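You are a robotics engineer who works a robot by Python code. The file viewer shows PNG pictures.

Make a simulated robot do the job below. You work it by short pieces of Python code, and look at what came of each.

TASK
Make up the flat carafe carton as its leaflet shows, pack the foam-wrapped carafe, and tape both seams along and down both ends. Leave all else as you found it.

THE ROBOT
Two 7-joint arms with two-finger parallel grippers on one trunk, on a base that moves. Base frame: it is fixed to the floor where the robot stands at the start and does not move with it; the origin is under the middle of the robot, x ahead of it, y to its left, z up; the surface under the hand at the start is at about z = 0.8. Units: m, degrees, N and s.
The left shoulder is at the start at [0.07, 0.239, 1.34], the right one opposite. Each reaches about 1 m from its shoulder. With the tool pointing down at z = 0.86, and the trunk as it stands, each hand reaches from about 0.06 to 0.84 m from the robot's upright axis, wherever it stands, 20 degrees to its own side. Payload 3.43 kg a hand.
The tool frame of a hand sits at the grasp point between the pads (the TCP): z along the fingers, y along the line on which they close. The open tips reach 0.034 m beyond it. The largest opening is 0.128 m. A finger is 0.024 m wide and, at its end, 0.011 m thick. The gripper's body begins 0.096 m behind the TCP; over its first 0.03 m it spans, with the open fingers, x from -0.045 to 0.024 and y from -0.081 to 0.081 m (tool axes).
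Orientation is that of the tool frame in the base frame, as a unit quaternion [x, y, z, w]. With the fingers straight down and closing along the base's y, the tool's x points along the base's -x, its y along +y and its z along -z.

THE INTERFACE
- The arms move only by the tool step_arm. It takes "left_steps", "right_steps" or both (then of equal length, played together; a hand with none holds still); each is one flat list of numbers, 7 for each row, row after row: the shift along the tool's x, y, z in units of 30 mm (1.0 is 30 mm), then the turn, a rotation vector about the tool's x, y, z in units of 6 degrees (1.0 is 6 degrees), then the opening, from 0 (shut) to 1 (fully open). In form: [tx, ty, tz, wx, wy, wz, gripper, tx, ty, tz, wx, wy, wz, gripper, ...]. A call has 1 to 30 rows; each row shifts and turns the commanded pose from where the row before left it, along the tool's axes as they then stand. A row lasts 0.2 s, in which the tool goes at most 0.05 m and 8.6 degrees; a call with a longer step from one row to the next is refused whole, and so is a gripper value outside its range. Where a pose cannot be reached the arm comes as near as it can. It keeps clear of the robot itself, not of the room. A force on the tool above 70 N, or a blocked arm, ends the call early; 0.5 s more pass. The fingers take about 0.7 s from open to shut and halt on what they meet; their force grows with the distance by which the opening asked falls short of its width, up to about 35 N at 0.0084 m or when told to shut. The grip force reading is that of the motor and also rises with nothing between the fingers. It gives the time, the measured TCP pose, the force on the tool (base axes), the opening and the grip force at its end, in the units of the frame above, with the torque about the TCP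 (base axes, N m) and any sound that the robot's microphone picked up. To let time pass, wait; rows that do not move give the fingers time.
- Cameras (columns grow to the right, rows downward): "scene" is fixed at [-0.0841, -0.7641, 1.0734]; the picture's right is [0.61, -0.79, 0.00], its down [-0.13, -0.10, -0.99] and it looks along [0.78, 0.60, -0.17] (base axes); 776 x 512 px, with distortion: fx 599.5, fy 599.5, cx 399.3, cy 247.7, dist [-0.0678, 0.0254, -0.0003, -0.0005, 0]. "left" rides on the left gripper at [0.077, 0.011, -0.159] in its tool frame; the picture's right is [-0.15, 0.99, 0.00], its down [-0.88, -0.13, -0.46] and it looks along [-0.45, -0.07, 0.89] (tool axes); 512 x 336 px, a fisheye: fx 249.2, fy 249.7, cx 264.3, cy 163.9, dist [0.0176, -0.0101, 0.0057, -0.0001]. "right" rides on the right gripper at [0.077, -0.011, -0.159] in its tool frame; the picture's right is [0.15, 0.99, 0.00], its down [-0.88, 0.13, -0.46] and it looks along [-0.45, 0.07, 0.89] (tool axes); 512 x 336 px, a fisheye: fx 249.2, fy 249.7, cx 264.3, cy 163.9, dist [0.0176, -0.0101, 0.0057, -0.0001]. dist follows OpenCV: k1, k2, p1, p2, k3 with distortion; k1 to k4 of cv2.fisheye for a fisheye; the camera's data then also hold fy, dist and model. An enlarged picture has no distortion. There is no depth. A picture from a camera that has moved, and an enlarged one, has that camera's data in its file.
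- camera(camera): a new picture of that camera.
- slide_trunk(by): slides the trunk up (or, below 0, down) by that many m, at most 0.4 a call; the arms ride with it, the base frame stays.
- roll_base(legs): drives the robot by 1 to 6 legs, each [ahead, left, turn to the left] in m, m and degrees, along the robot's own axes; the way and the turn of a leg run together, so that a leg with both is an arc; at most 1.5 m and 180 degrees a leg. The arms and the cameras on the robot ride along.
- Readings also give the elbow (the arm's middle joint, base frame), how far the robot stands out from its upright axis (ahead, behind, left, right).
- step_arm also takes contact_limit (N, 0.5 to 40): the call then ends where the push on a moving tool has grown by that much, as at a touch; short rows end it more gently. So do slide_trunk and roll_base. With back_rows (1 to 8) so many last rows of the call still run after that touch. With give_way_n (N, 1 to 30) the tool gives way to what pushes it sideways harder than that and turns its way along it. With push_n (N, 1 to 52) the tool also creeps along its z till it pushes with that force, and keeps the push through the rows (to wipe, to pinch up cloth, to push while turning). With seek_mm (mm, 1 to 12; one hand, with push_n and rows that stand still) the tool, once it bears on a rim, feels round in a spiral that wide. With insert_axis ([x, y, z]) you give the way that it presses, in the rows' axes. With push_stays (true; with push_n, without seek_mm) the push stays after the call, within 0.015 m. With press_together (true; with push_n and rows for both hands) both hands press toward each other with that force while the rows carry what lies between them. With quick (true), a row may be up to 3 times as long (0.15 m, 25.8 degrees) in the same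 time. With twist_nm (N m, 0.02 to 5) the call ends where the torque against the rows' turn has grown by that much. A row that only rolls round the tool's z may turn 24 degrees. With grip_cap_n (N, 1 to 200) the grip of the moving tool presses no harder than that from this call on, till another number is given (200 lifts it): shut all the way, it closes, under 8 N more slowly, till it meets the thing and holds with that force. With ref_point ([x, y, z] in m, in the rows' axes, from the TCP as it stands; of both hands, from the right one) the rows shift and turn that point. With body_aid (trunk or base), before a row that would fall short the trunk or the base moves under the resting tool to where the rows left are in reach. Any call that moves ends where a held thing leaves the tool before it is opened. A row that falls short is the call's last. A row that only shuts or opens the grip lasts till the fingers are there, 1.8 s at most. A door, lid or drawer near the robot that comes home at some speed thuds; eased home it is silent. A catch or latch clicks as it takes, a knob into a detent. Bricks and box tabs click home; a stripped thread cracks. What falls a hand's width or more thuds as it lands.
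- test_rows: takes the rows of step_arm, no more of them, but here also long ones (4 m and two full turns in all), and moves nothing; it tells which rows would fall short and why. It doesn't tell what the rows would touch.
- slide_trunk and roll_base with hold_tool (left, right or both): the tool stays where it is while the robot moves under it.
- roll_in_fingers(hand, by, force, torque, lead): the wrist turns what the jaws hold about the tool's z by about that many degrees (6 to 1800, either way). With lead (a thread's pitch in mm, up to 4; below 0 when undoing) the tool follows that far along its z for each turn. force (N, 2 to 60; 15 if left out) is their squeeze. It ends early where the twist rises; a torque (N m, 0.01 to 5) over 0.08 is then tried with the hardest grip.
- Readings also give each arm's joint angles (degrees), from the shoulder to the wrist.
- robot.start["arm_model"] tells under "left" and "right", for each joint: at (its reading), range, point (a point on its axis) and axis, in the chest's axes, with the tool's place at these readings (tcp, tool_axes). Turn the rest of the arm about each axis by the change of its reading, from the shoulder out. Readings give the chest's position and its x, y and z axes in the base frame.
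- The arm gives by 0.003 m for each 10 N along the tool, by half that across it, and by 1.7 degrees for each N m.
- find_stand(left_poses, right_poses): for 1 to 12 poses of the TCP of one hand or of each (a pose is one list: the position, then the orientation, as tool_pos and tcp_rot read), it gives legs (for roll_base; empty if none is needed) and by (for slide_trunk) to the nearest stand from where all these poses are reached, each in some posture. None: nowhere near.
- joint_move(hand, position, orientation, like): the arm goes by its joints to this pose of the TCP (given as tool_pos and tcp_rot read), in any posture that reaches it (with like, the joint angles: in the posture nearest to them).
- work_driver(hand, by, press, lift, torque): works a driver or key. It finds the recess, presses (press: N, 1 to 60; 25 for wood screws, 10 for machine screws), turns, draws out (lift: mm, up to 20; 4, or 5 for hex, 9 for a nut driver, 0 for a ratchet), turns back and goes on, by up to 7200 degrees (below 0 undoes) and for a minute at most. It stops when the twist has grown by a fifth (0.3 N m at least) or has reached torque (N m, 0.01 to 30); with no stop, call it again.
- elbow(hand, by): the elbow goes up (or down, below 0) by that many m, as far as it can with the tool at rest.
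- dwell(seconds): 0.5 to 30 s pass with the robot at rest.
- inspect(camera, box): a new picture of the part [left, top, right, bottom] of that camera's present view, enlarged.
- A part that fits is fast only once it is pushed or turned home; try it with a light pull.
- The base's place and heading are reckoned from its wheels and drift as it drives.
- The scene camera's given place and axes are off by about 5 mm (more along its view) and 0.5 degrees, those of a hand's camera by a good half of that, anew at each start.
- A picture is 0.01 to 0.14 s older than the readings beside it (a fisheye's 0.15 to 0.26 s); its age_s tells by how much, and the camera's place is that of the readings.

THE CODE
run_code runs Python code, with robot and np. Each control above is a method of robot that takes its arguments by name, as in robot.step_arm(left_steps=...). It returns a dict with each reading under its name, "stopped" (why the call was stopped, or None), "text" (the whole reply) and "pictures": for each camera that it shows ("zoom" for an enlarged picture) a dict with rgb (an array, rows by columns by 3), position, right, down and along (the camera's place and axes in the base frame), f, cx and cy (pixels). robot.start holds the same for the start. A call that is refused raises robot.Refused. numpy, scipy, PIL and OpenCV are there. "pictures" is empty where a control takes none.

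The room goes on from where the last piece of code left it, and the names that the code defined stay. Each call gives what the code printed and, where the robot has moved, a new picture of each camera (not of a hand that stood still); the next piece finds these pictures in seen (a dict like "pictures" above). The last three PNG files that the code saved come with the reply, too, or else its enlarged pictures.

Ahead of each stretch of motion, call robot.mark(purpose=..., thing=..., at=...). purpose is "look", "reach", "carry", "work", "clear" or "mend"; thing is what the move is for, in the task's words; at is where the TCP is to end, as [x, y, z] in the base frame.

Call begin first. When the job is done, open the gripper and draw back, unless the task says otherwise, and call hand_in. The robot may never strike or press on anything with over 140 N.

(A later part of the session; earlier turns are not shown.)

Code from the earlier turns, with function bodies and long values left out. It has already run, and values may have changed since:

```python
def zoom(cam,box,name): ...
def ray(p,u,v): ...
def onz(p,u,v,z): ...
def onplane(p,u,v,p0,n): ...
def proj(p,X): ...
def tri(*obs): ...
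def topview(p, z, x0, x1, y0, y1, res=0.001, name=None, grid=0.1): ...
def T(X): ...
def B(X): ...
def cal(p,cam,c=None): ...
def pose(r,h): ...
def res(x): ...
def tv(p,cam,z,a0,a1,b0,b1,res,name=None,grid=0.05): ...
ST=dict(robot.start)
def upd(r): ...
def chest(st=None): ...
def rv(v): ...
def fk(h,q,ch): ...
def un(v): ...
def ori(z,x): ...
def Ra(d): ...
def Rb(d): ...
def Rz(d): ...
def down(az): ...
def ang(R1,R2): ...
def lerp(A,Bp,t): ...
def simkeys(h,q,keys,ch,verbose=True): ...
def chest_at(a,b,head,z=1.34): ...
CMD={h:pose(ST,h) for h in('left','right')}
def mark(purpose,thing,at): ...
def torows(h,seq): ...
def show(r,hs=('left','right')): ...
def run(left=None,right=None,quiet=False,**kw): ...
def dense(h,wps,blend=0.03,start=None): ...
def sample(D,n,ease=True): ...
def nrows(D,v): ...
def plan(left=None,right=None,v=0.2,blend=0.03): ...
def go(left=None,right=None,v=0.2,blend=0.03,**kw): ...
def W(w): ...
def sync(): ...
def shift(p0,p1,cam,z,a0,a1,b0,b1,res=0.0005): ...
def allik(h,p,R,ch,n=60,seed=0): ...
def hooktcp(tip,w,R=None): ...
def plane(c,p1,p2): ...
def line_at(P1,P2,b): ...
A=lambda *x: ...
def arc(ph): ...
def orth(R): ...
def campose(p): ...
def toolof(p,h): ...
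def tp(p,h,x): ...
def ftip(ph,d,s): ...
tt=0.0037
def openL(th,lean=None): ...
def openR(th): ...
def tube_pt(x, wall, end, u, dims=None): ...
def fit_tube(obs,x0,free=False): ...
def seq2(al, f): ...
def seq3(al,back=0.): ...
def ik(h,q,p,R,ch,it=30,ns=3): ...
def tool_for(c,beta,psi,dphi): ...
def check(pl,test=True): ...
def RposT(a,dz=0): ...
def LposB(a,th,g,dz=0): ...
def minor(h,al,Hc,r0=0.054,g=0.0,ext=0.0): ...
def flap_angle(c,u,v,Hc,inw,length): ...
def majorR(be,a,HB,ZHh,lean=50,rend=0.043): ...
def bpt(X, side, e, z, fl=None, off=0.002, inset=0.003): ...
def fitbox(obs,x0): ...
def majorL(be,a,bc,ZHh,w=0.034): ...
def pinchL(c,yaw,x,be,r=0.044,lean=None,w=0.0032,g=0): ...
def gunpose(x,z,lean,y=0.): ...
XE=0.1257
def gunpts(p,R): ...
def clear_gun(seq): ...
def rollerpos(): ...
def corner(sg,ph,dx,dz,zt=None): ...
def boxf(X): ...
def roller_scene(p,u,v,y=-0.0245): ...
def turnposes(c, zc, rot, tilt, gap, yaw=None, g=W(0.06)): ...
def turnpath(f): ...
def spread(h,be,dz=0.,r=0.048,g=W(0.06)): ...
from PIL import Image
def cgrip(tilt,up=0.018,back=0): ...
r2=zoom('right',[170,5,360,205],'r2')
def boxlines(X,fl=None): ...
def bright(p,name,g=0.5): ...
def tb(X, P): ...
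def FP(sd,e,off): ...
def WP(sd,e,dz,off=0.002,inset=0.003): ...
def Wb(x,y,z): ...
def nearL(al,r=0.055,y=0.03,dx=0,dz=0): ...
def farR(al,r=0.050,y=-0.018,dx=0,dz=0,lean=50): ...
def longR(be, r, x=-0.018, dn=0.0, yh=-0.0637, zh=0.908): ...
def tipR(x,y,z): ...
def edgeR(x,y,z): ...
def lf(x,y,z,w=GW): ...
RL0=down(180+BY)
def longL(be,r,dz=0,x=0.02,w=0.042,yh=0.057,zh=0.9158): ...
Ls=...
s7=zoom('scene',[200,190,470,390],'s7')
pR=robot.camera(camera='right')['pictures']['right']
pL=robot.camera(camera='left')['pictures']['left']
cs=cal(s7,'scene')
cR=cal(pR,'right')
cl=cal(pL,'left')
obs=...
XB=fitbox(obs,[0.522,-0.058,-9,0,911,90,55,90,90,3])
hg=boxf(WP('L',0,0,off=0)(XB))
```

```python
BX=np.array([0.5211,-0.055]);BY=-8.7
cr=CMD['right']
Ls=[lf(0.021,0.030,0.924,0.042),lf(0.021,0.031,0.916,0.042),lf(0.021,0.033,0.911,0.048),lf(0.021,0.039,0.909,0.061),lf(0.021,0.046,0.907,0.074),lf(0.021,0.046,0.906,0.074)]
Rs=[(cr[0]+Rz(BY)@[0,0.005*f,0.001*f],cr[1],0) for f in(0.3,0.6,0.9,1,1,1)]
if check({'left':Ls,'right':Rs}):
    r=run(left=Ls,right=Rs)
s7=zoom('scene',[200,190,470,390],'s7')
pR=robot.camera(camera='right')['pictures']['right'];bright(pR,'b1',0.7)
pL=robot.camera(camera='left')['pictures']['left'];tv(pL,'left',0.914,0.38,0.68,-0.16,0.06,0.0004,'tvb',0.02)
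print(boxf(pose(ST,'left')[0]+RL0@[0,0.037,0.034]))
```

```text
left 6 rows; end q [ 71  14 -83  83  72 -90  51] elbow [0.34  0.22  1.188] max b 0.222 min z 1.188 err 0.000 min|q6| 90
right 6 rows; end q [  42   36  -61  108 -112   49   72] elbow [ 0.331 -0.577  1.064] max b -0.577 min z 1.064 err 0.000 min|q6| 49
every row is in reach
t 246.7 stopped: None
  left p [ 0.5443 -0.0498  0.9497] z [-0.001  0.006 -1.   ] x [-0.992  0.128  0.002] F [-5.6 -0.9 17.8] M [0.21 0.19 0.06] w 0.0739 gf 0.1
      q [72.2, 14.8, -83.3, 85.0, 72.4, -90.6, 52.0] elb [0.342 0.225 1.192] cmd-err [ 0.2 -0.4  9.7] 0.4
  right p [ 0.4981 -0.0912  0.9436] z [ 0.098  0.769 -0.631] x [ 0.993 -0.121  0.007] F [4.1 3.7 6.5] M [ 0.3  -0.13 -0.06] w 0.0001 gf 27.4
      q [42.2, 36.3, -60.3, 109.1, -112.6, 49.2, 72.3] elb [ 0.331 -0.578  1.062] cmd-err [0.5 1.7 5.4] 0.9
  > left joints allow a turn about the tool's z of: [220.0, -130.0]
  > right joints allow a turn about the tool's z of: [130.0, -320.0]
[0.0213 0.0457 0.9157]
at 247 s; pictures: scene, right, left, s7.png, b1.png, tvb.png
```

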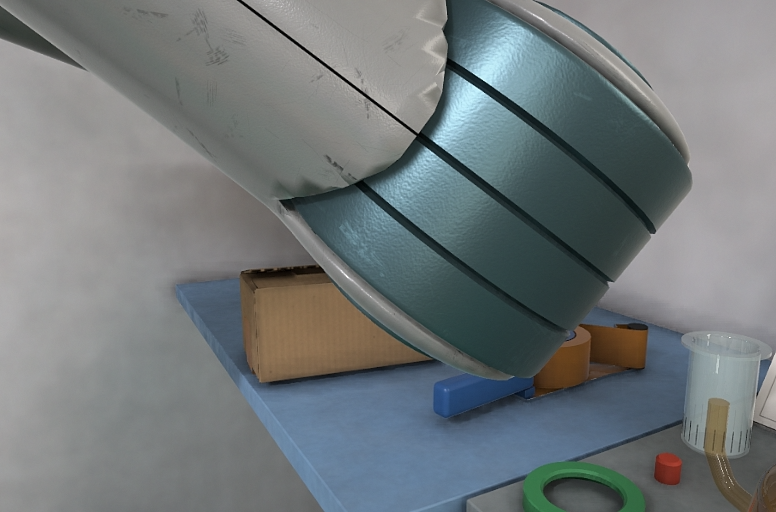

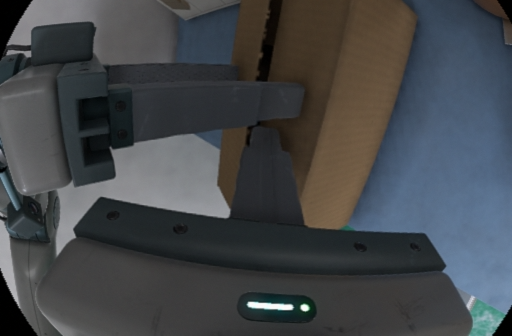

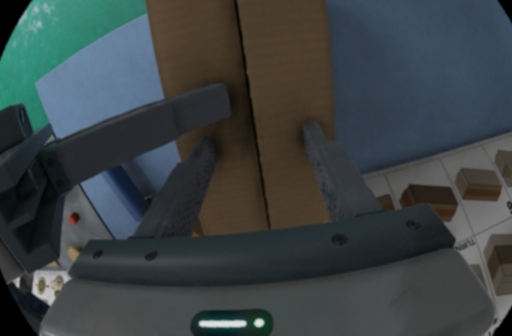

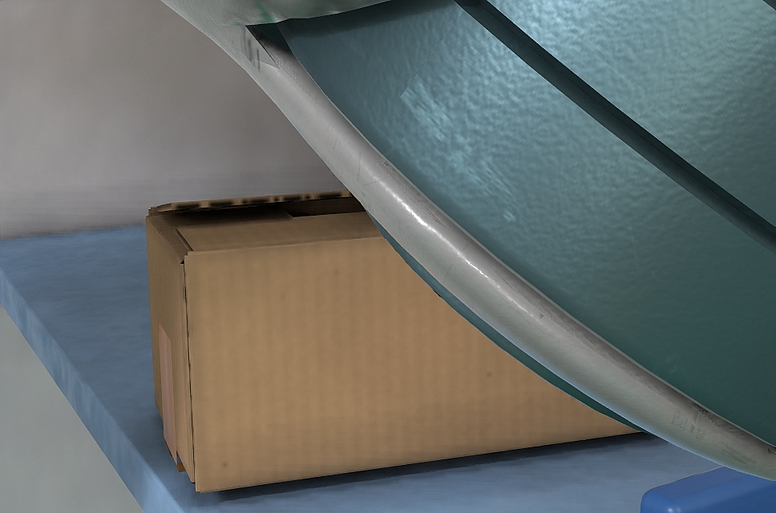

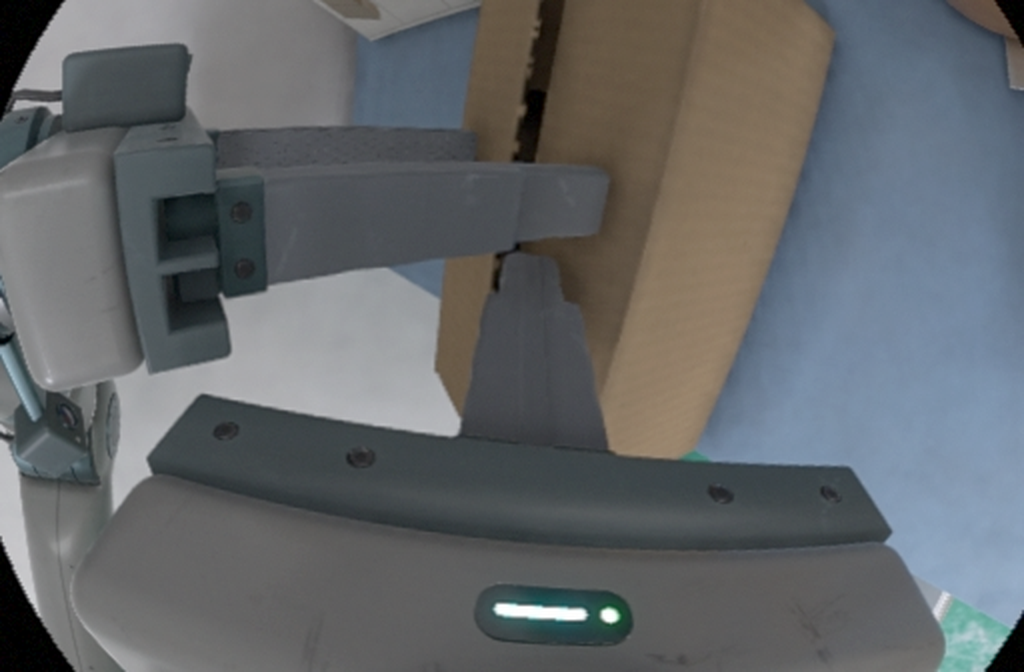

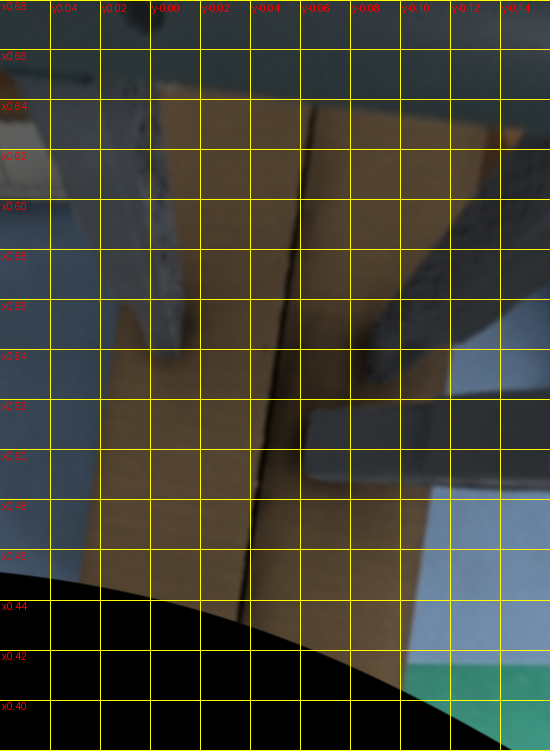

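```python
ZT=0.914
q0=np.array(ST['right_joint angles'],float);ch=chest();print(ch[0])
keys=[('up',np.array([0.55,-0.22,1.0]),Ra(25)@down(0)),('pregun',np.array([0.63,-0.264,0.93]),down(8.5)),('gun',np.array([0.63,-0.264,0.843]),down(8.5)),('lift',np.array([0.63,-0.28,1.06]),down(8.5)),
('side',*gunpose(XE+0.03,ZT-0.0,-5,-0.2)[:2]),('far',*gunpose(XE+0.005,ZT-0.05,-5)[:2]),('top0',*gunpose(0.11,ZT+0.01,-16)[:2]),('mid',*gunpose(0,ZT+0.01,-10)[:2]),('top1',*gunpose(-0.113,ZT+0.01,-5)[:2]),('turn',*gunpose(-0.115,ZT+0.01,62)[:2]),('near',*gunpose(-0.13,ZT-0.064,62)[:2]),('cut',*gunpose(-0.134,ZT-0.056,30)[:2])]
for z in (1.32,1.38,1.44):
    print(z);simkeys('right',q0,keys,(np.r_[ch[0][:2],z],ch[1]))
    ql=np.array(ST['left_joint angles'],float);Rt=Rz(BY)@Ra(-45)@down(180)
    simkeys('left',ql,[('hold',*pose(ST,'left')),('tip',Wb(0.021,0.05,0.914)-Rt@[0,0.011,0.034],Rt)],(np.r_[ch[0][:2],z],ch[1]))
```

```text
[-0.0654 -0.1719  1.3186]
1.32
r up        q [ 60  43 -64 104 -99  77  64] elb [ 0.38 -0.61  1.17] maxb -0.59 err 0.000
r pregun    q [  68   32  -76   82 -109   89   49] elb [ 0.42 -0.53  1.18] maxb -0.53 err 0.000
r gun       q [  62   29  -78   74 -113   81   46] elb [ 0.41 -0.51  1.14] maxb -0.51 err 0.000
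r lift      q [  78   35  -73   87 -101   99   51] elb [ 0.43 -0.55  1.25] maxb -0.52 err 0.000
r side      q [ 45  44 -42  69 -33  60  95] elb [ 0.33 -0.63  1.11] maxb -0.55 err 0.000
r far       q [ 48  26 -49  65 -40  46  94] elb [ 0.37 -0.51  1.07] maxb -0.51 err 0.000
r top0      q [ 53  28 -52  67 -38  44 109] elb [ 0.39 -0.52  1.1 ] maxb -0.51 err 0.000
r mid       q [ 46  38 -58  97 -45  24 113] elb [ 0.34 -0.59  1.09] maxb -0.53 err 0.000
r top1      q [ 51  45 -77 120 -55  -1 119] elb [ 0.34 -0.62  1.12] maxb -0.60 err 0.000
r turn      q [  61   33 -120  136  -62  -44   43] elb [ 0.39 -0.55  1.12] maxb -0.55 err 0.000
r near      q [  52   32 -121  126  -74  -42   50] elb [ 0.36 -0.54  1.08] maxb -0.54 err 0.000
r cut       q [  59   39 -111  129  -67  -31   86] elb [ 0.37 -0.59  1.13] maxb -0.55 err 0.000
l hold      q [ 72  14 -84  84  73 -90  51] elb [0.34 0.22 1.19] maxb 0.22 err 0.000
l tip       q [ 58  27 -63  72 103 -77  14] elb [0.27 0.3  1.12] maxb 0.30 err 0.000
1.38
r up        q [  56   42  -66  101 -102   72   61] elb [ 0.37 -0.6   1.2 ] maxb -0.59 err 0.000
r pregun    q [  63   30  -77   77 -112   84   47] elb [ 0.42 -0.52  1.22] maxb -0.52 err 0.000
r gun       q [  58   26  -79   67 -115   76   42] elb [ 0.4  -0.5   1.18] maxb -0.50 err 0.000
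r lift      q [  72   35  -74   86 -105   94   50] elb [ 0.43 -0.55  1.28] maxb -0.51 err 0.000
r side      q [ 42  39 -39  61 -36  65  90] elb [ 0.33 -0.61  1.14] maxb -0.55 err 0.000
r far       q [ 44  21 -44  55 -42  52  87] elb [ 0.36 -0.48  1.11] maxb -0.48 err 0.000
r top0      q [ 48  24 -47  59 -41  50 102] elb [ 0.38 -0.49  1.13] maxb -0.48 err 0.000
r mid       q [ 38  33 -51  91 -47  30 107] elb [ 0.32 -0.56  1.1 ] maxb -0.51 err 0.000
r top1      q [ 36  40 -64 114 -58   9 112] elb [ 0.29 -0.61  1.11] maxb -0.57 err 0.000
r turn      q [  44   37 -106  127  -71  -30   44] elb [ 0.32 -0.58  1.11] maxb -0.58 err 0.000
r near      q [  36   35 -106  116  -90  -29   59] elb [ 0.29 -0.57  1.08] maxb -0.57 err 0.000
r cut       q [  45   40 -100  121  -83  -22   94] elb [ 0.32 -0.6   1.13] maxb -0.58 err 0.000
l hold      q [ 68  13 -86  80  69 -86  49] elb [0.33 0.21 1.22] maxb 0.22 err 0.000
l tip       q [ 55  25 -64  65 103 -75   7] elb [0.26 0.29 1.16] maxb 0.29 err 0.000
1.44
r up        q [  52   40  -68   96 -105   67   57] elb [ 0.36 -0.6   1.24] maxb -0.59 err 0.000
r pregun    q [  60   28  -79   70 -114   78   44] elb [ 0.41 -0.5   1.25] maxb -0.50 err 0.000
r gun       q [  55   22  -80   57 -116   70   38] elb [ 0.39 -0.47  1.21] maxb -0.47 err 0.000
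r lift      q [  68   34  -75   83 -108   90   48] elb [ 0.42 -0.54  1.31] maxb -0.48 err 0.000
r side      q [ 40  34 -36  51 -39  71  84] elb [ 0.33 -0.57  1.18] maxb -0.53 err 0.000
r far       q [ 44  15 -40  41 -44  60  78] elb [ 0.36 -0.44  1.16] maxb -0.44 err 0.000
r top0      q [ 46  19 -43  48 -43  56  95] elb [ 0.37 -0.46  1.17] maxb -0.45 err 0.000
r mid       q [ 32  28 -46  84 -49  37 100] elb [ 0.29 -0.54  1.12] maxb -0.48 err 0.000
r top1      q [ 24  35 -53 106 -58  19 103] elb [ 0.24 -0.58  1.11] maxb -0.55 err 0.000
r turn      q [ -1  29 -53 117 -86  14  41] elb [ 0.09 -0.57  1.05] maxb -0.57 err 0.000
r near      q [ -9  21 -44 105 -68  26  13] elb [ 0.02 -0.54  1.04] maxb -0.54 err 0.000
r cut       q [  8  31 -55 111 -63  14  57] elb [ 0.15 -0.58  1.07] maxb -0.54 err 0.000
l hold      q [ 64  12 -88  74  66 -81  46] elb [0.33 0.2  1.26] maxb 0.22 err 0.000
l tip       q [ 52  22 -65  56 103 -73   0] elb [0.26 0.26 1.2 ] maxb 0.27 err 0.000
at 247 s; pictures: none, as the robot has not moved
```

```python
cr=CMD['right']
pl=plan(right=[(cr[0]+[0,-0.012,0.022],cr[1],0),(np.array([0.53,-0.19,0.975]),Rz(-3)@Ra(38)@down(0),0),(np.array([0.63,-0.265,0.925]),down(8.5),W(0.05))],v=0.2,blend=0.02)
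n=len(pl['right'])
pl['left']=[lf(0.021,0.046-0.006*f,0.906-0.003*f,0.074) for f in np.clip((np.arange(n)+1)/5,0,1)]
tips=np.array([boxf(p+R@[0,0.011,0.034]) for p,R,g in pl['right']]);print(np.round(tips[:,1:],3).tolist())
if check(pl):
    mark('reach','tape gun',[0.63,-0.265,0.843])
    r=run(**pl)
s7=zoom('scene',[200,190,470,390],'s7')
pR=robot.camera(camera='right')['pictures']['right'];tv(pR,'right',0.843,0.48,0.76,-0.36,-0.16,0.0004,'tva',0.02)
pL=robot.camera(camera='left')['pictures']['left'];tv(pL,'left',0.914,0.38,0.68,-0.16,0.06,0.0004,'tvb',0.02)
print(boxf(pose(ST,'left')[0]+RL0@[0,0.037,0.034]))
```

```text
[[-0.031, 0.922], [-0.06, 0.933], [-0.093, 0.938], [-0.121, 0.939], [-0.136, 0.931], [-0.149, 0.922], [-0.162, 0.914], [-0.175, 0.906], [-0.188, 0.898], [-0.197, 0.893], [-0.202, 0.891]]
right 11 rows; end q [  67   32  -76   81 -109   88   49] elbow [ 0.422 -0.531  1.181] max b -0.531 min z 1.071 err 0.000 min|q6| 51
left 11 rows; end q [ 72  14 -85  83  72 -89  52] elbow [0.342 0.216 1.19 ] max b 0.220 min z 1.188 err 0.000 min|q6| 89
every row is in reach
t 250.7 stopped: None
  left p [ 0.5434 -0.0563  0.9475] z [ 0.002  0.    -1.   ] x [-0.992  0.128 -0.002] F [-3.9  1.1 22.8] M [-0.01  0.19  0.04] w 0.0733 gf 0.2
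      q [71.8, 14.5, -83.2, 85.0, 72.2, -90.3, 52.2] elb [0.343 0.219 1.191] cmd-err [ 0.2 -1.  10.5] 0.1
  right p [ 0.6309 -0.2645  0.9247] z [ 0.002  0.001 -1.   ] x [0.988 0.152 0.002] F [ 0.6 -0.1  0.1] M [0.02 0.02 0.01] w 0.0504 gf 0.0
      q [67.2, 32.3, -76.1, 82.7, -109.3, 88.7, 49.5] elb [ 0.422 -0.534  1.18 ] cmd-err [ 0.9  0.5 -0.3] 0.3
  > left joints allow a turn about the tool's z of: [220.0, -130.0]
  > right joints allow a turn about the tool's z of: [140.0, -220.0]
[0.0214 0.039  0.9135]
at 251 s; pictures: scene, right, left, s7.png, tva.png, tvb.png
```

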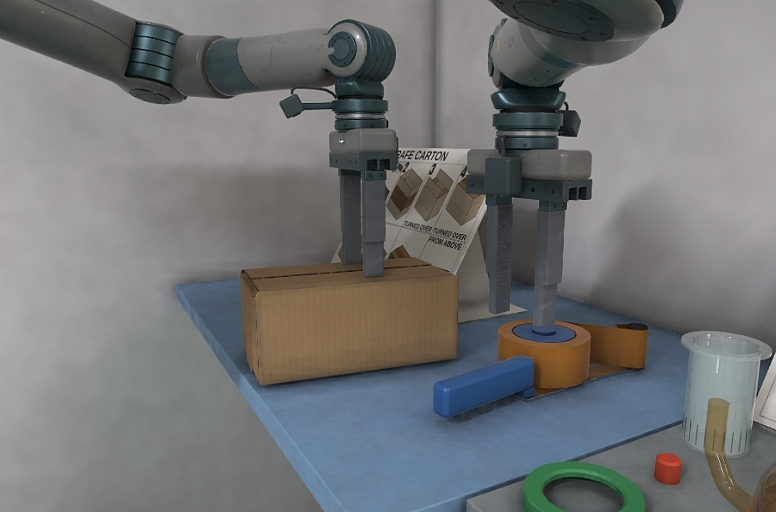

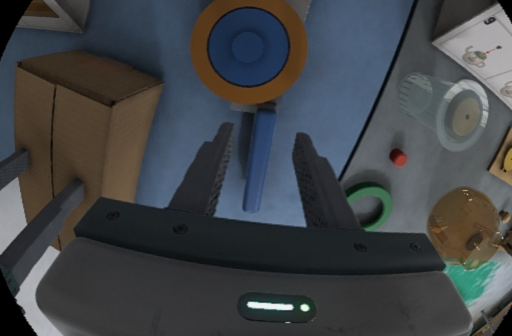

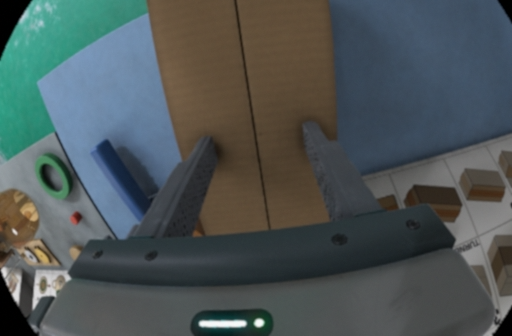

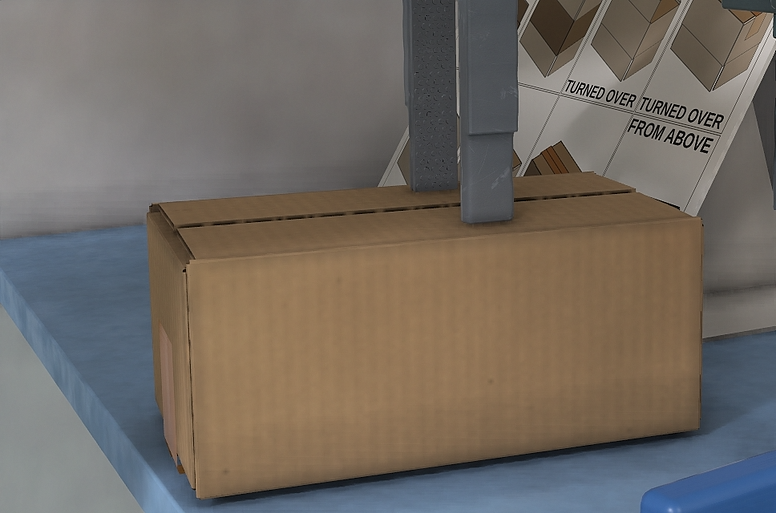

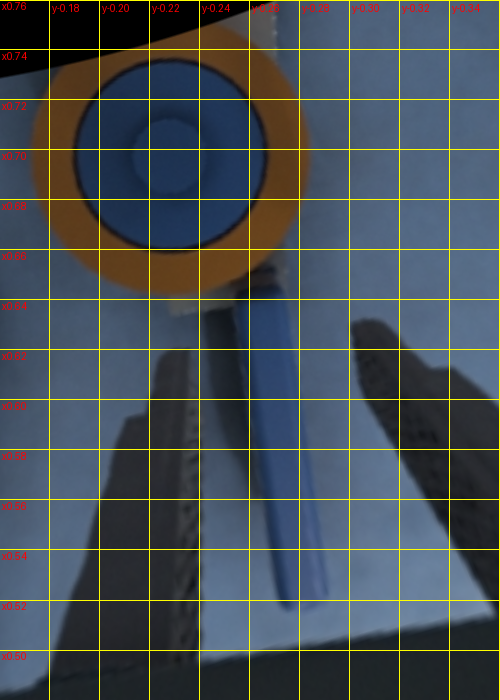

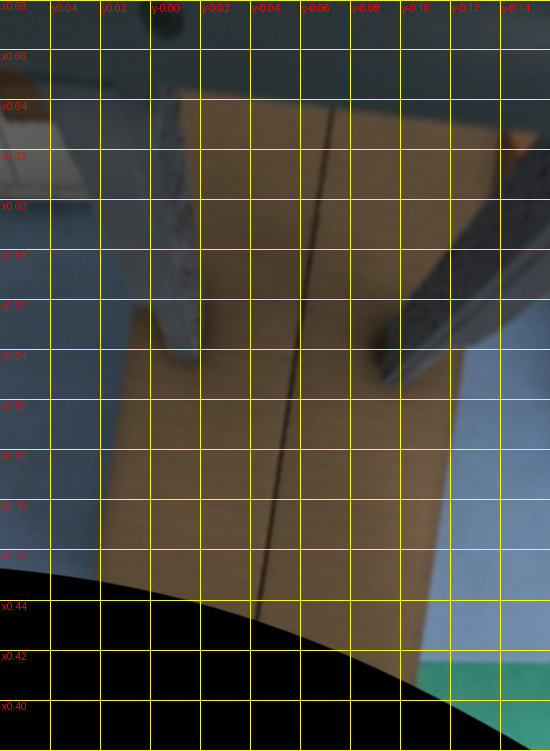

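```python
r3=zoom('right',[5,35,175,205],'r3')
s8=zoom('scene',[420,300,670,430],'s8')
Rg=down(8.4);pg=np.array([0.628,-0.266,0.843])
pl=plan(right=[(pg,Rg,W(0.042))],v=0.12)
if check(pl):
    r=run(**pl)
    if not r['stopped'] and np.linalg.norm(ST['right_force'])<3:
        r=run(right=[(pg,Rg,0)]*3,grip_cap_n=200)
s9=zoom('scene',[420,300,670,430],'s9')
```

```text
right 5 rows; end q [  62   29  -78   75 -113   81   46] elbow [ 0.41  -0.517  1.144] max b -0.517 min z 1.144 err 0.000 min|q6| 81
every row is in reach
t 252.4 stopped: None
  right p [ 0.6302 -0.2671  0.8427] z [-0.002 -0.001 -1.   ] x [ 0.988  0.152 -0.002] F [ 0.2 -0.   0.1] M [-0.   -0.02  0.02] w 0.0422 gf 0.0
      q [61.8, 29.9, -78.0, 76.0, -113.0, 81.6, 46.4] elb [ 0.416 -0.523  1.145] cmd-err [ 2.2 -1.1 -0.3] 0.4
  > right joints allow a turn about the tool's z of: [150.0, -220.0]
t 253.3 stopped: None
  right p [ 0.6303 -0.2665  0.8424] z [-0.002 -0.001 -1.   ] x [ 0.989  0.146 -0.002] F [-0.2 -0.3  0.8] M [-0.06 -0.01 -0.08] w 0.0219 gf 35.6
      q [61.8, 29.8, -78.0, 75.9, -113.0, 81.6, 46.6] elb [ 0.415 -0.516  1.146] cmd-err [ 2.3 -0.5 -0.6] 0.1
  > right joints allow a turn about the tool's z of: [150.0, -220.0]
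at 253 s; pictures: scene, right, r3.png, s8.png, s9.png
```

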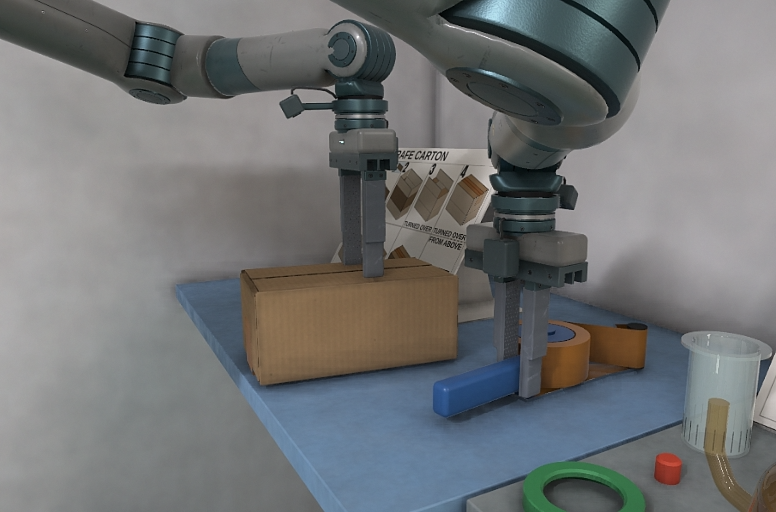

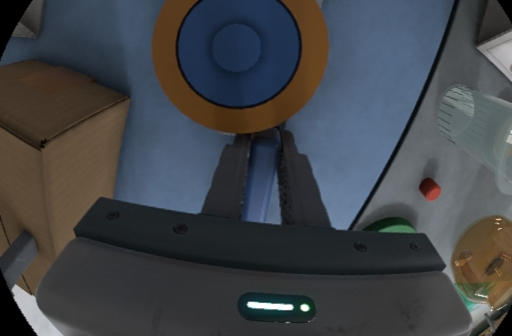

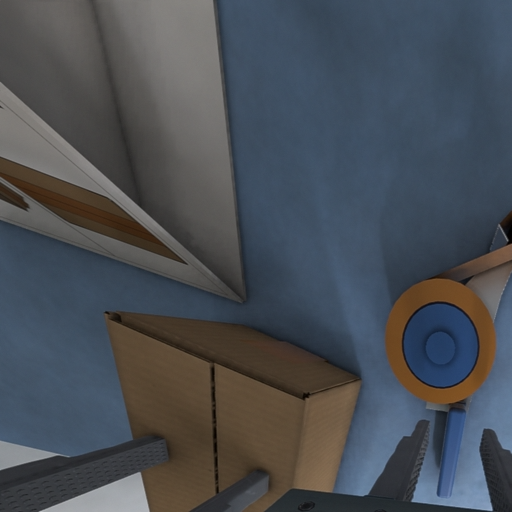

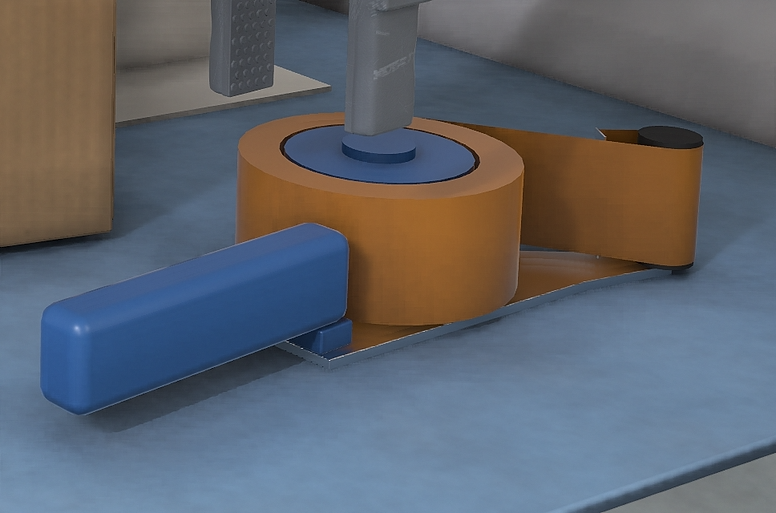

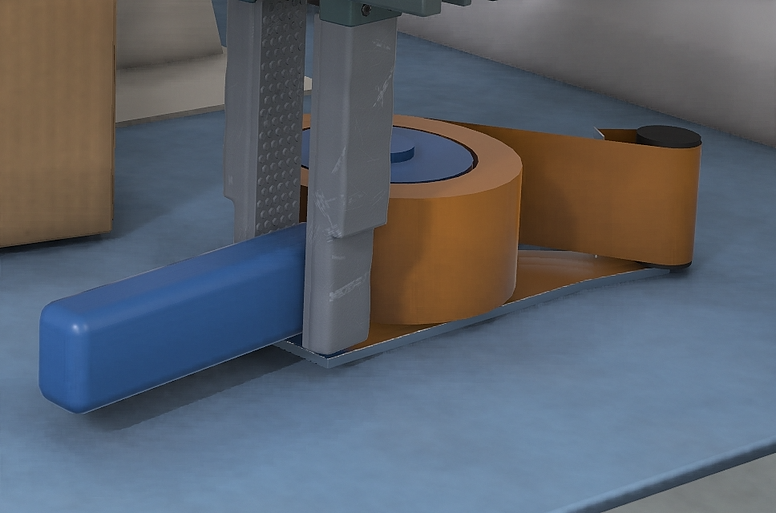

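```python
pr,Rr=pose(ST,'right')
X1=tri((cal(r2,'right'),88,444),(cal(s8,'scene'),670.5,134));print('roller top',X1)
for z in (0.851,0.853): print(onz(cal(r2,'right'),88,444,z),onz(cal(s9,'scene'),669,133,z))
rc=np.r_[X1[0][:2],0.826]+[0,0.0005,0];print('RLR',Rr.T@(rc-pr))
cs=cal(s7,'scene');c3=cal(r3,'right');cl=cal(pL,'left')
obs=[(cs,199,499,WP('R',-1,0.107,inset=0),1.5),(cs,699,429,WP('R',1,0.107,inset=0),1.5),(cs,195,260,WP('R',-1,-0.001),1.5),(cs,696,217,WP('R',1,-0.001),1.5),
(cs,177,228,FP('R',-1,0.002),1.5),(cs,151,206,WP('L',-1,0,off=0,inset=0),2),(cs,636,189,FP('L',1,0.002),1.5),(cs,592,171,WP('L',1,-0.002,off=0),1.5),
(c3,213,363,FP('R',1,0.002),1),(c3,305,399,WP('R',1,0,inset=0),1),(c3,105,313,WP('L',1,0,inset=0),1),(c3,361,380,WP('R',1,0.107,inset=0),1)]
XB=fitbox(obs,[0.521,-0.056,-8.4,0,911,90,90,90,90,0])
BX=np.array([0.5205,-0.0558]);BY=-8.4
print('far edge',[boxf(onz(c3,u,v,0.910)) for u,v in[(125,320),(213,359),(300,394)]])
print('seam',[boxf(onz(c3,u,v,0.914)) for u,v in[(213,365),(215,430),(217,490)]])
n=Rz(BY)@[0,1,0]
print('near/far right edge',[boxf(onplane(cs,u,v,Wb(0,-0.064,0),n)) for u,v in[(183,268),(192,488),(702,226),(701,400)]])
print('left fingers',boxf(pose(ST,'left')[0]+pose(ST,'left')[1]@[0,0.0367,0.034]))
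```

```text
roller top (array([ 0.8135, -0.2703,  0.855 ]), [0.0022, 0.0022])
[ 0.8147 -0.2747  0.851 ] [ 0.8212 -0.261   0.851 ]
[ 0.8148 -0.2735  0.853 ] [ 0.8158 -0.2652  0.853 ]
RLR [0.1807 0.0301 0.016 ]
[  0.5218  -0.0544  -9.1622  -1.0703 911.5766  91.6816  88.9004  90.      90.      -0.6113] res [-0.1 -0.4  0.1  0.2 -0.3 -0.1 -0.4 -0.2 -0.1  1.5  0.5  0.3  1.4 -0.  -0.1 -0.3 -1.8 -1.6  1.4  0.1  0.   1.4 -0.3  0.2]
far edge [array([0.1244, 0.0558, 0.91  ]), array([0.123 , 0.0018, 0.91  ]), array([ 0.1243, -0.06  ,  0.91  ])]
seam [array([ 0.1204, -0.0017,  0.914 ]), array([ 0.0637, -0.0012,  0.914 ]), array([-0.0061, -0.0006,  0.914 ])]
near/far right edge [array([-0.1227, -0.064 ,  0.9103]), array([-0.1233, -0.064 ,  0.8104]), array([ 0.1252, -0.064 ,  0.9078]), array([ 0.126, -0.064,  0.819])]
left fingers [0.0222 0.0395 0.9132]
at 253 s; pictures: none, as the robot has not moved
```

```python
RLR=np.array([0.1822,0.0302,0.017]);BX=np.array([0.5215,-0.0562]);BY=-8.6;ZT=0.914
pg_cam=seen['right']
mark('carry','tape gun',gunpose(XE+0.02,ZT-0.05,-5)[0])
pr0=pose(ST,'right')[0]
r=upd(robot.slide_trunk(by=0.12,hold_tool='left'))
dz=chest()[0][2]-ch[0][2];print(dz)
CMD['right']=(CMD['right'][0]+(pose(ST,'right')[0]-pr0),CMD['right'][1])
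show(r);print(chest()[0])
s7=zoom('scene',[200,190,470,390],'s7')
```

```text
0.11919999999999997
t 255.7 stopped: None
  left p [ 0.545  -0.0572  0.947 ] z [ 0.  0. -1.] x [-0.992  0.128  0.   ] F [-5.   1.8 21.8] M [0.06 0.16 0.02] w 0.0734 gf 0.0
      q [63.9, 11.8, -87.6, 75.2, 65.8, -80.5, 47.6] elb [0.329 0.195 1.25 ] cmd-err [ 1.8 -1.9 10. ] 0.1
  right p [ 0.629  -0.2651  0.9628] z [-0.003 -0.005 -1.   ] x [ 0.989  0.15  -0.003] F [-0.5 -0.  -2.9] M [-0.11  0.26 -0.03] w 0.0219 gf 34.7
      q [62.2, 29.9, -78.7, 76.1, -112.7, 81.5, 46.8] elb [ 0.414 -0.519  1.263] cmd-err [ 2.3 -0.5 -0.6] 0.4
[-0.0659 -0.1714  1.4378]
at 256 s; pictures: scene, right, s7.png
```

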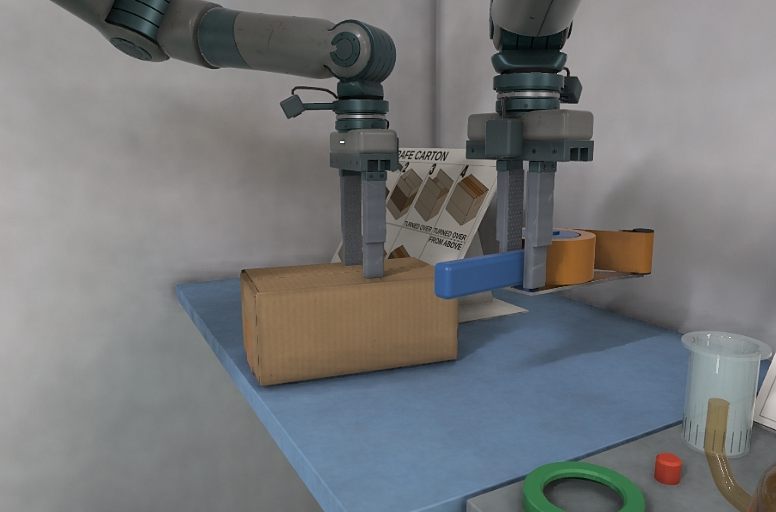

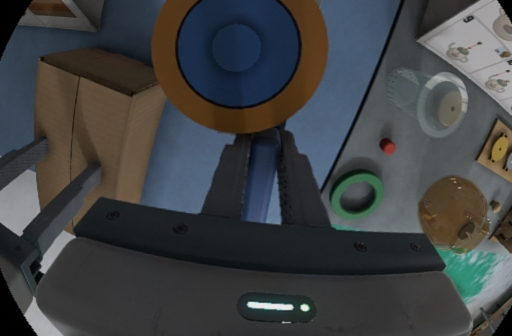

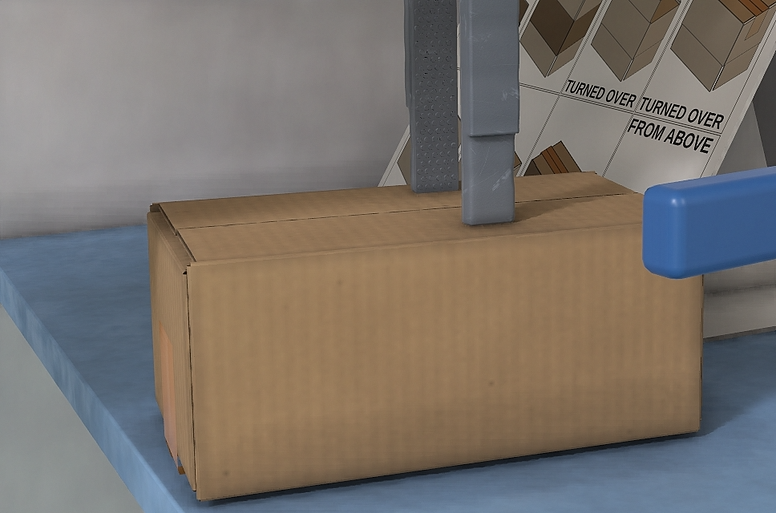

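```python
CMD['left']=(CMD['left'][0]+[0.0016,-0.0009,0],CMD['left'][1]);BX=np.array([0.5218,-0.0568])
bl=tri((cal(s8,'scene'),598,129),(c3,499,226));print('blade',bl,Rr.T@(bl[0]-pr))
YO=0.001
w1=gunpose(XE+0.04,ZT-0.02,-5,-0.11);w2=gunpose(XE+0.025,ZT-0.047,-5,-0.015);w3=gunpose(XE+0.019,ZT-0.05,-5,YO)
pl=plan(right=[w1,w2,w3],v=0.18,blend=0.025)
clear_gun(pl['right']);P=np.concatenate([gunpts(p,R) for p,R,g in pl['right']]);print(P.min(0),P.max(0))
cam=np.array([p+R@[0.10,0,-0.159] for p,R,g in pl['right']]);print('cam',cam.min(0),cam.max(0),cam[-1])
ok=check(pl)
```

```text
blade (array([ 0.7936, -0.2497,  0.854 ]), [0.0005, 0.0005]) [ 0.1639  0.0073 -0.0119]
leaflet clearance 0.043 box 0.013
[ 0.5184 -0.3341  0.8391] [ 0.8309 -0.0499  1.1795]
cam [ 0.6755 -0.4008  0.9433] [ 0.7908 -0.2566  1.1221] [ 0.6755 -0.257   0.9433]
right 27 rows; end q [ 45  13 -34  35 -49  65  77] elbow [ 0.366 -0.415  1.162] max b -0.415 min z 1.162 err 0.000 min|q6| 65
every row is in reach
at 256 s; pictures: scene
```

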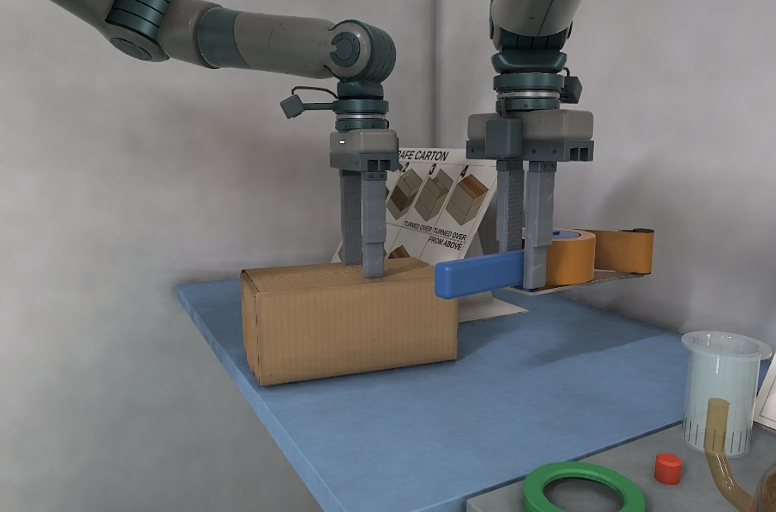

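```python
r=run(**pl);rollerpos()
s7=zoom('scene',[360,200,520,380],'s7')
r4=zoom('right',[50,0,460,20],'r4')
```

```text
t 262.2 stopped: None
  right p [ 0.7105 -0.1025  1.0426] z [ 0.146  0.989 -0.002] x [-0.077  0.009 -0.997] F [ 0.1  0.8 -4.1] M [-0.06  0.08  0.02] w 0.0219 gf 35.2
      q [44.8, 13.7, -35.8, 37.5, -47.8, 63.3, 77.6] elb [ 0.367 -0.425  1.16 ] cmd-err [ 2.6 -1.4 -0.3] 0.6
  > right joints allow a turn about the tool's z of: [100.0, -250.0]
  roller [ 0.1492 -0.0005  0.8632] F [-0.   0.8  0.1] Mz 0.07 w 0.0219 | left F [-5.1  0.7 19.9] [ 0.5452 -0.0568  0.9466]
at 262 s; pictures: scene, right, s7.png, r4.png
```

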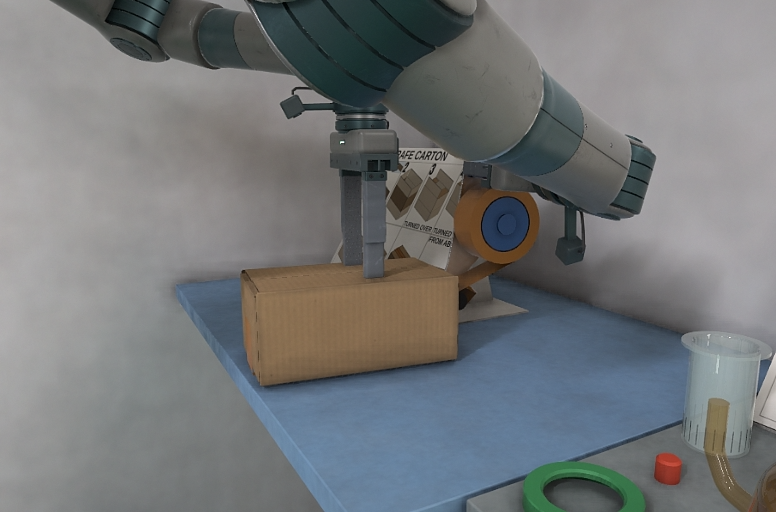

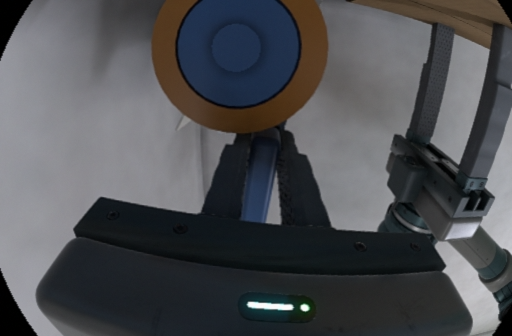

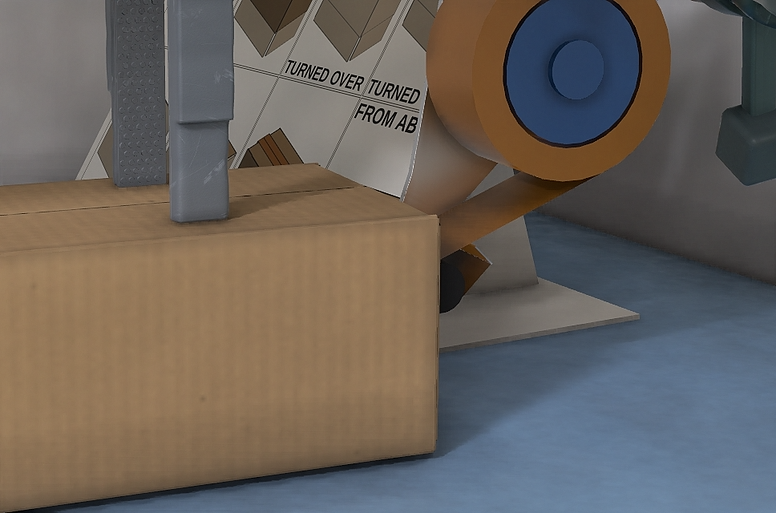

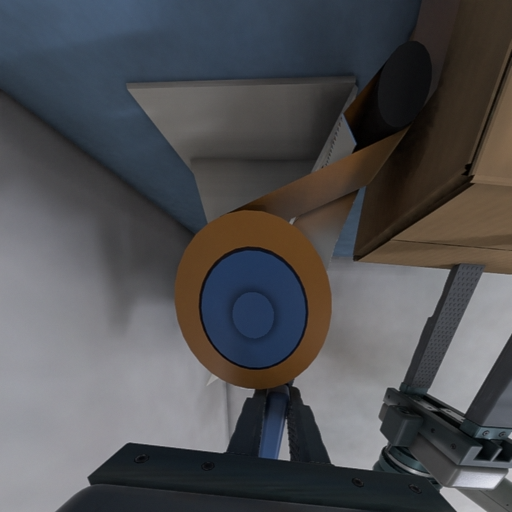

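```python
c4=cal(r4,'right');n=Rz(BY)@[0,1,0]
print('roller scene',boxf(roller_scene(s7,438,284,-0.027)),'hand',boxf(onplane(c4,404,86,Wb(0,-0.027,0),n)),'tri',boxf(tri((c4,404,86),(cal(s7,'scene'),438,284))[0]))
print('far right edge',[boxf(onplane(c4,u,v,Wb(0,-0.064,0),n)) for u,v in[(468,165),(505,45)]],'far left top',boxf(onplane(c4,353,258,Wb(0,0.064,0),n)))
print('tape right edge',[boxf(onplane(c4,u,v,Wb(0.125,0,0),Rz(BY)@[1,0,0])) for u,v in[(460,2),(437,88),(420,2)]])
print('seam end',boxf(onplane(c4,397,240,Wb(0,0,0),n)))
```

```text
roller scene [ 0.1424 -0.027   0.8697] hand [ 0.1469 -0.027   0.8665] tri [ 0.1452 -0.0236  0.8666]
far right edge [array([ 0.128, -0.064,  0.907]), array([ 0.1299, -0.064 ,  0.8805])] far left top [0.1269 0.064  0.9102]
tape right edge [array([ 0.125 , -0.0126,  0.8331]), array([ 0.125 , -0.0131,  0.8568]), array([0.125 , 0.0396, 0.793 ])]
seam end [ 0.118  -0.      0.9124]
at 262 s; pictures: none, as the robot has not moved
```

```python
mark('work','top seam',gunpose(-0.128,ZT-0.064,62)[0])
r=run(right=[gunpose(x,ZT-0.054,-5,YO) for x in(0.140,0.136,0.133,0.131,0.131)],quiet=True);print(r['stopped']);rollerpos()
r4=zoom('right',[50,0,460,20],'r4')
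```

```text
None
  roller [ 0.1421 -0.0003  0.8594] F [ 5.8 -0.5  0.8] Mz -0.82 w 0.0219 | left F [-4.1  1.9 21.8] [ 0.5452 -0.0572  0.9466]
at 263 s; pictures: scene, right, r4.png
```

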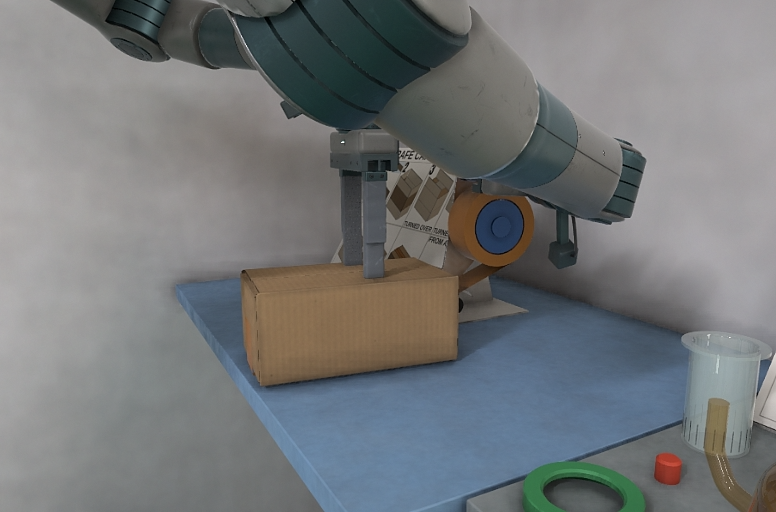

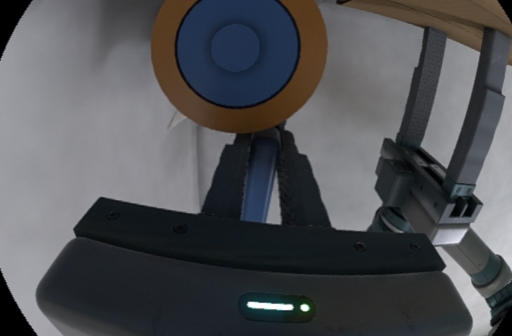

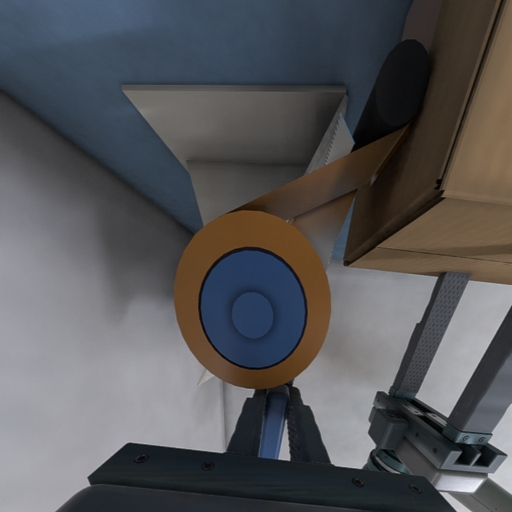

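```python
r=run(right=[gunpose(0.1305,ZT-dz,-5,YO) for dz in(0.049,0.042,0.034,0.026,0.019,0.013)],quiet=True);print(r['stopped']);rollerpos()
r4=zoom('right',[50,0,460,20],'r4')
def crop(p,box,name,g=0.6,k=4):
    im=Image.fromarray((255*(p['rgb']/255.)**g).astype(np.uint8)).crop(box);im.resize((im.width*k,im.height*k),Image.LANCZOS).save(name+'.png')
crop(r4,(280,0,512,240),'r4c',k=3)
```

```text
None
  roller [ 0.1392 -0.0017  0.9004] F [5.4 1.1 0.3] Mz -0.95 w 0.0219 | left F [-5.1  1.8 21. ] [ 0.5453 -0.0571  0.9465]
at 265 s; pictures: scene, right, r4.png, r4c.png
```

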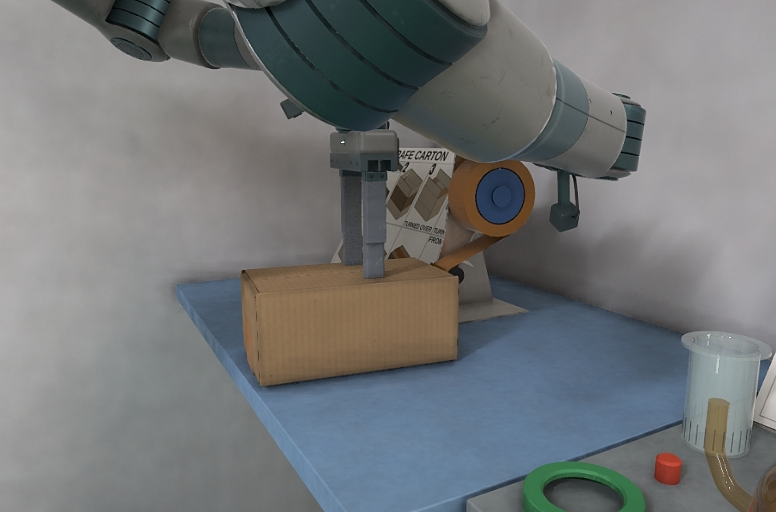

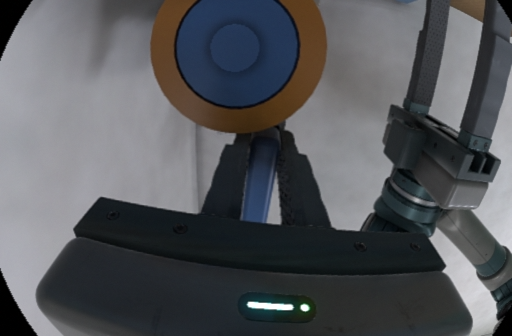

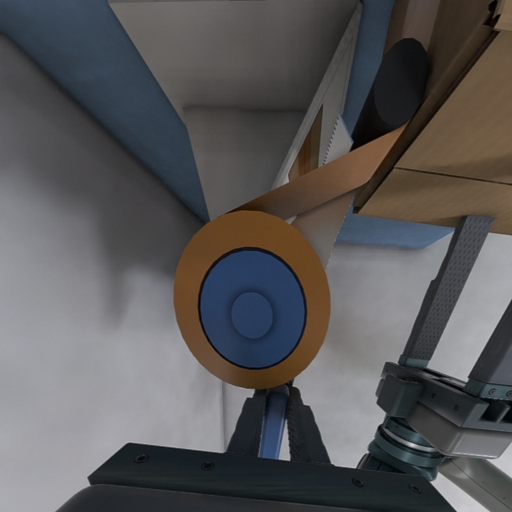

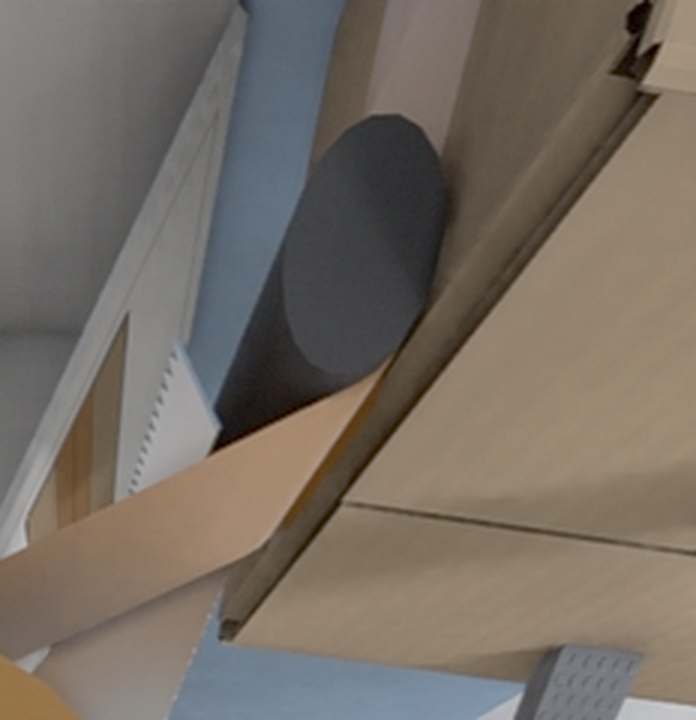

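```python
pts=[(0.134,0.906,-5),(0.135,0.914,-6),(0.133,0.922,-8),(0.127,0.928,-10),(0.119,0.929,-12),(0.1145,0.926,-14),(0.1135,0.922,-15),(0.113,0.921,-15)]
r=run(right=[gunpose(x,z,l,YO+0.001) for x,z,l in pts],quiet=True);print(r['stopped']);rollerpos()
r4=zoom('right',[50,0,460,20],'r4');crop(r4,(280,0,512,240),'r4c',k=3)
s7=zoom('scene',[340,210,490,320],'s7')
```

```text
None
  roller [0.117  0.0008 0.9208] F [ 0.3  0.1 -0.1] Mz 0.02 w 0.0219 | left F [-2.7  1.3 19.8] [ 0.545  -0.0558  0.9469]
at 267 s; pictures: scene, right, r4.png, r4c.png, s7.png
```

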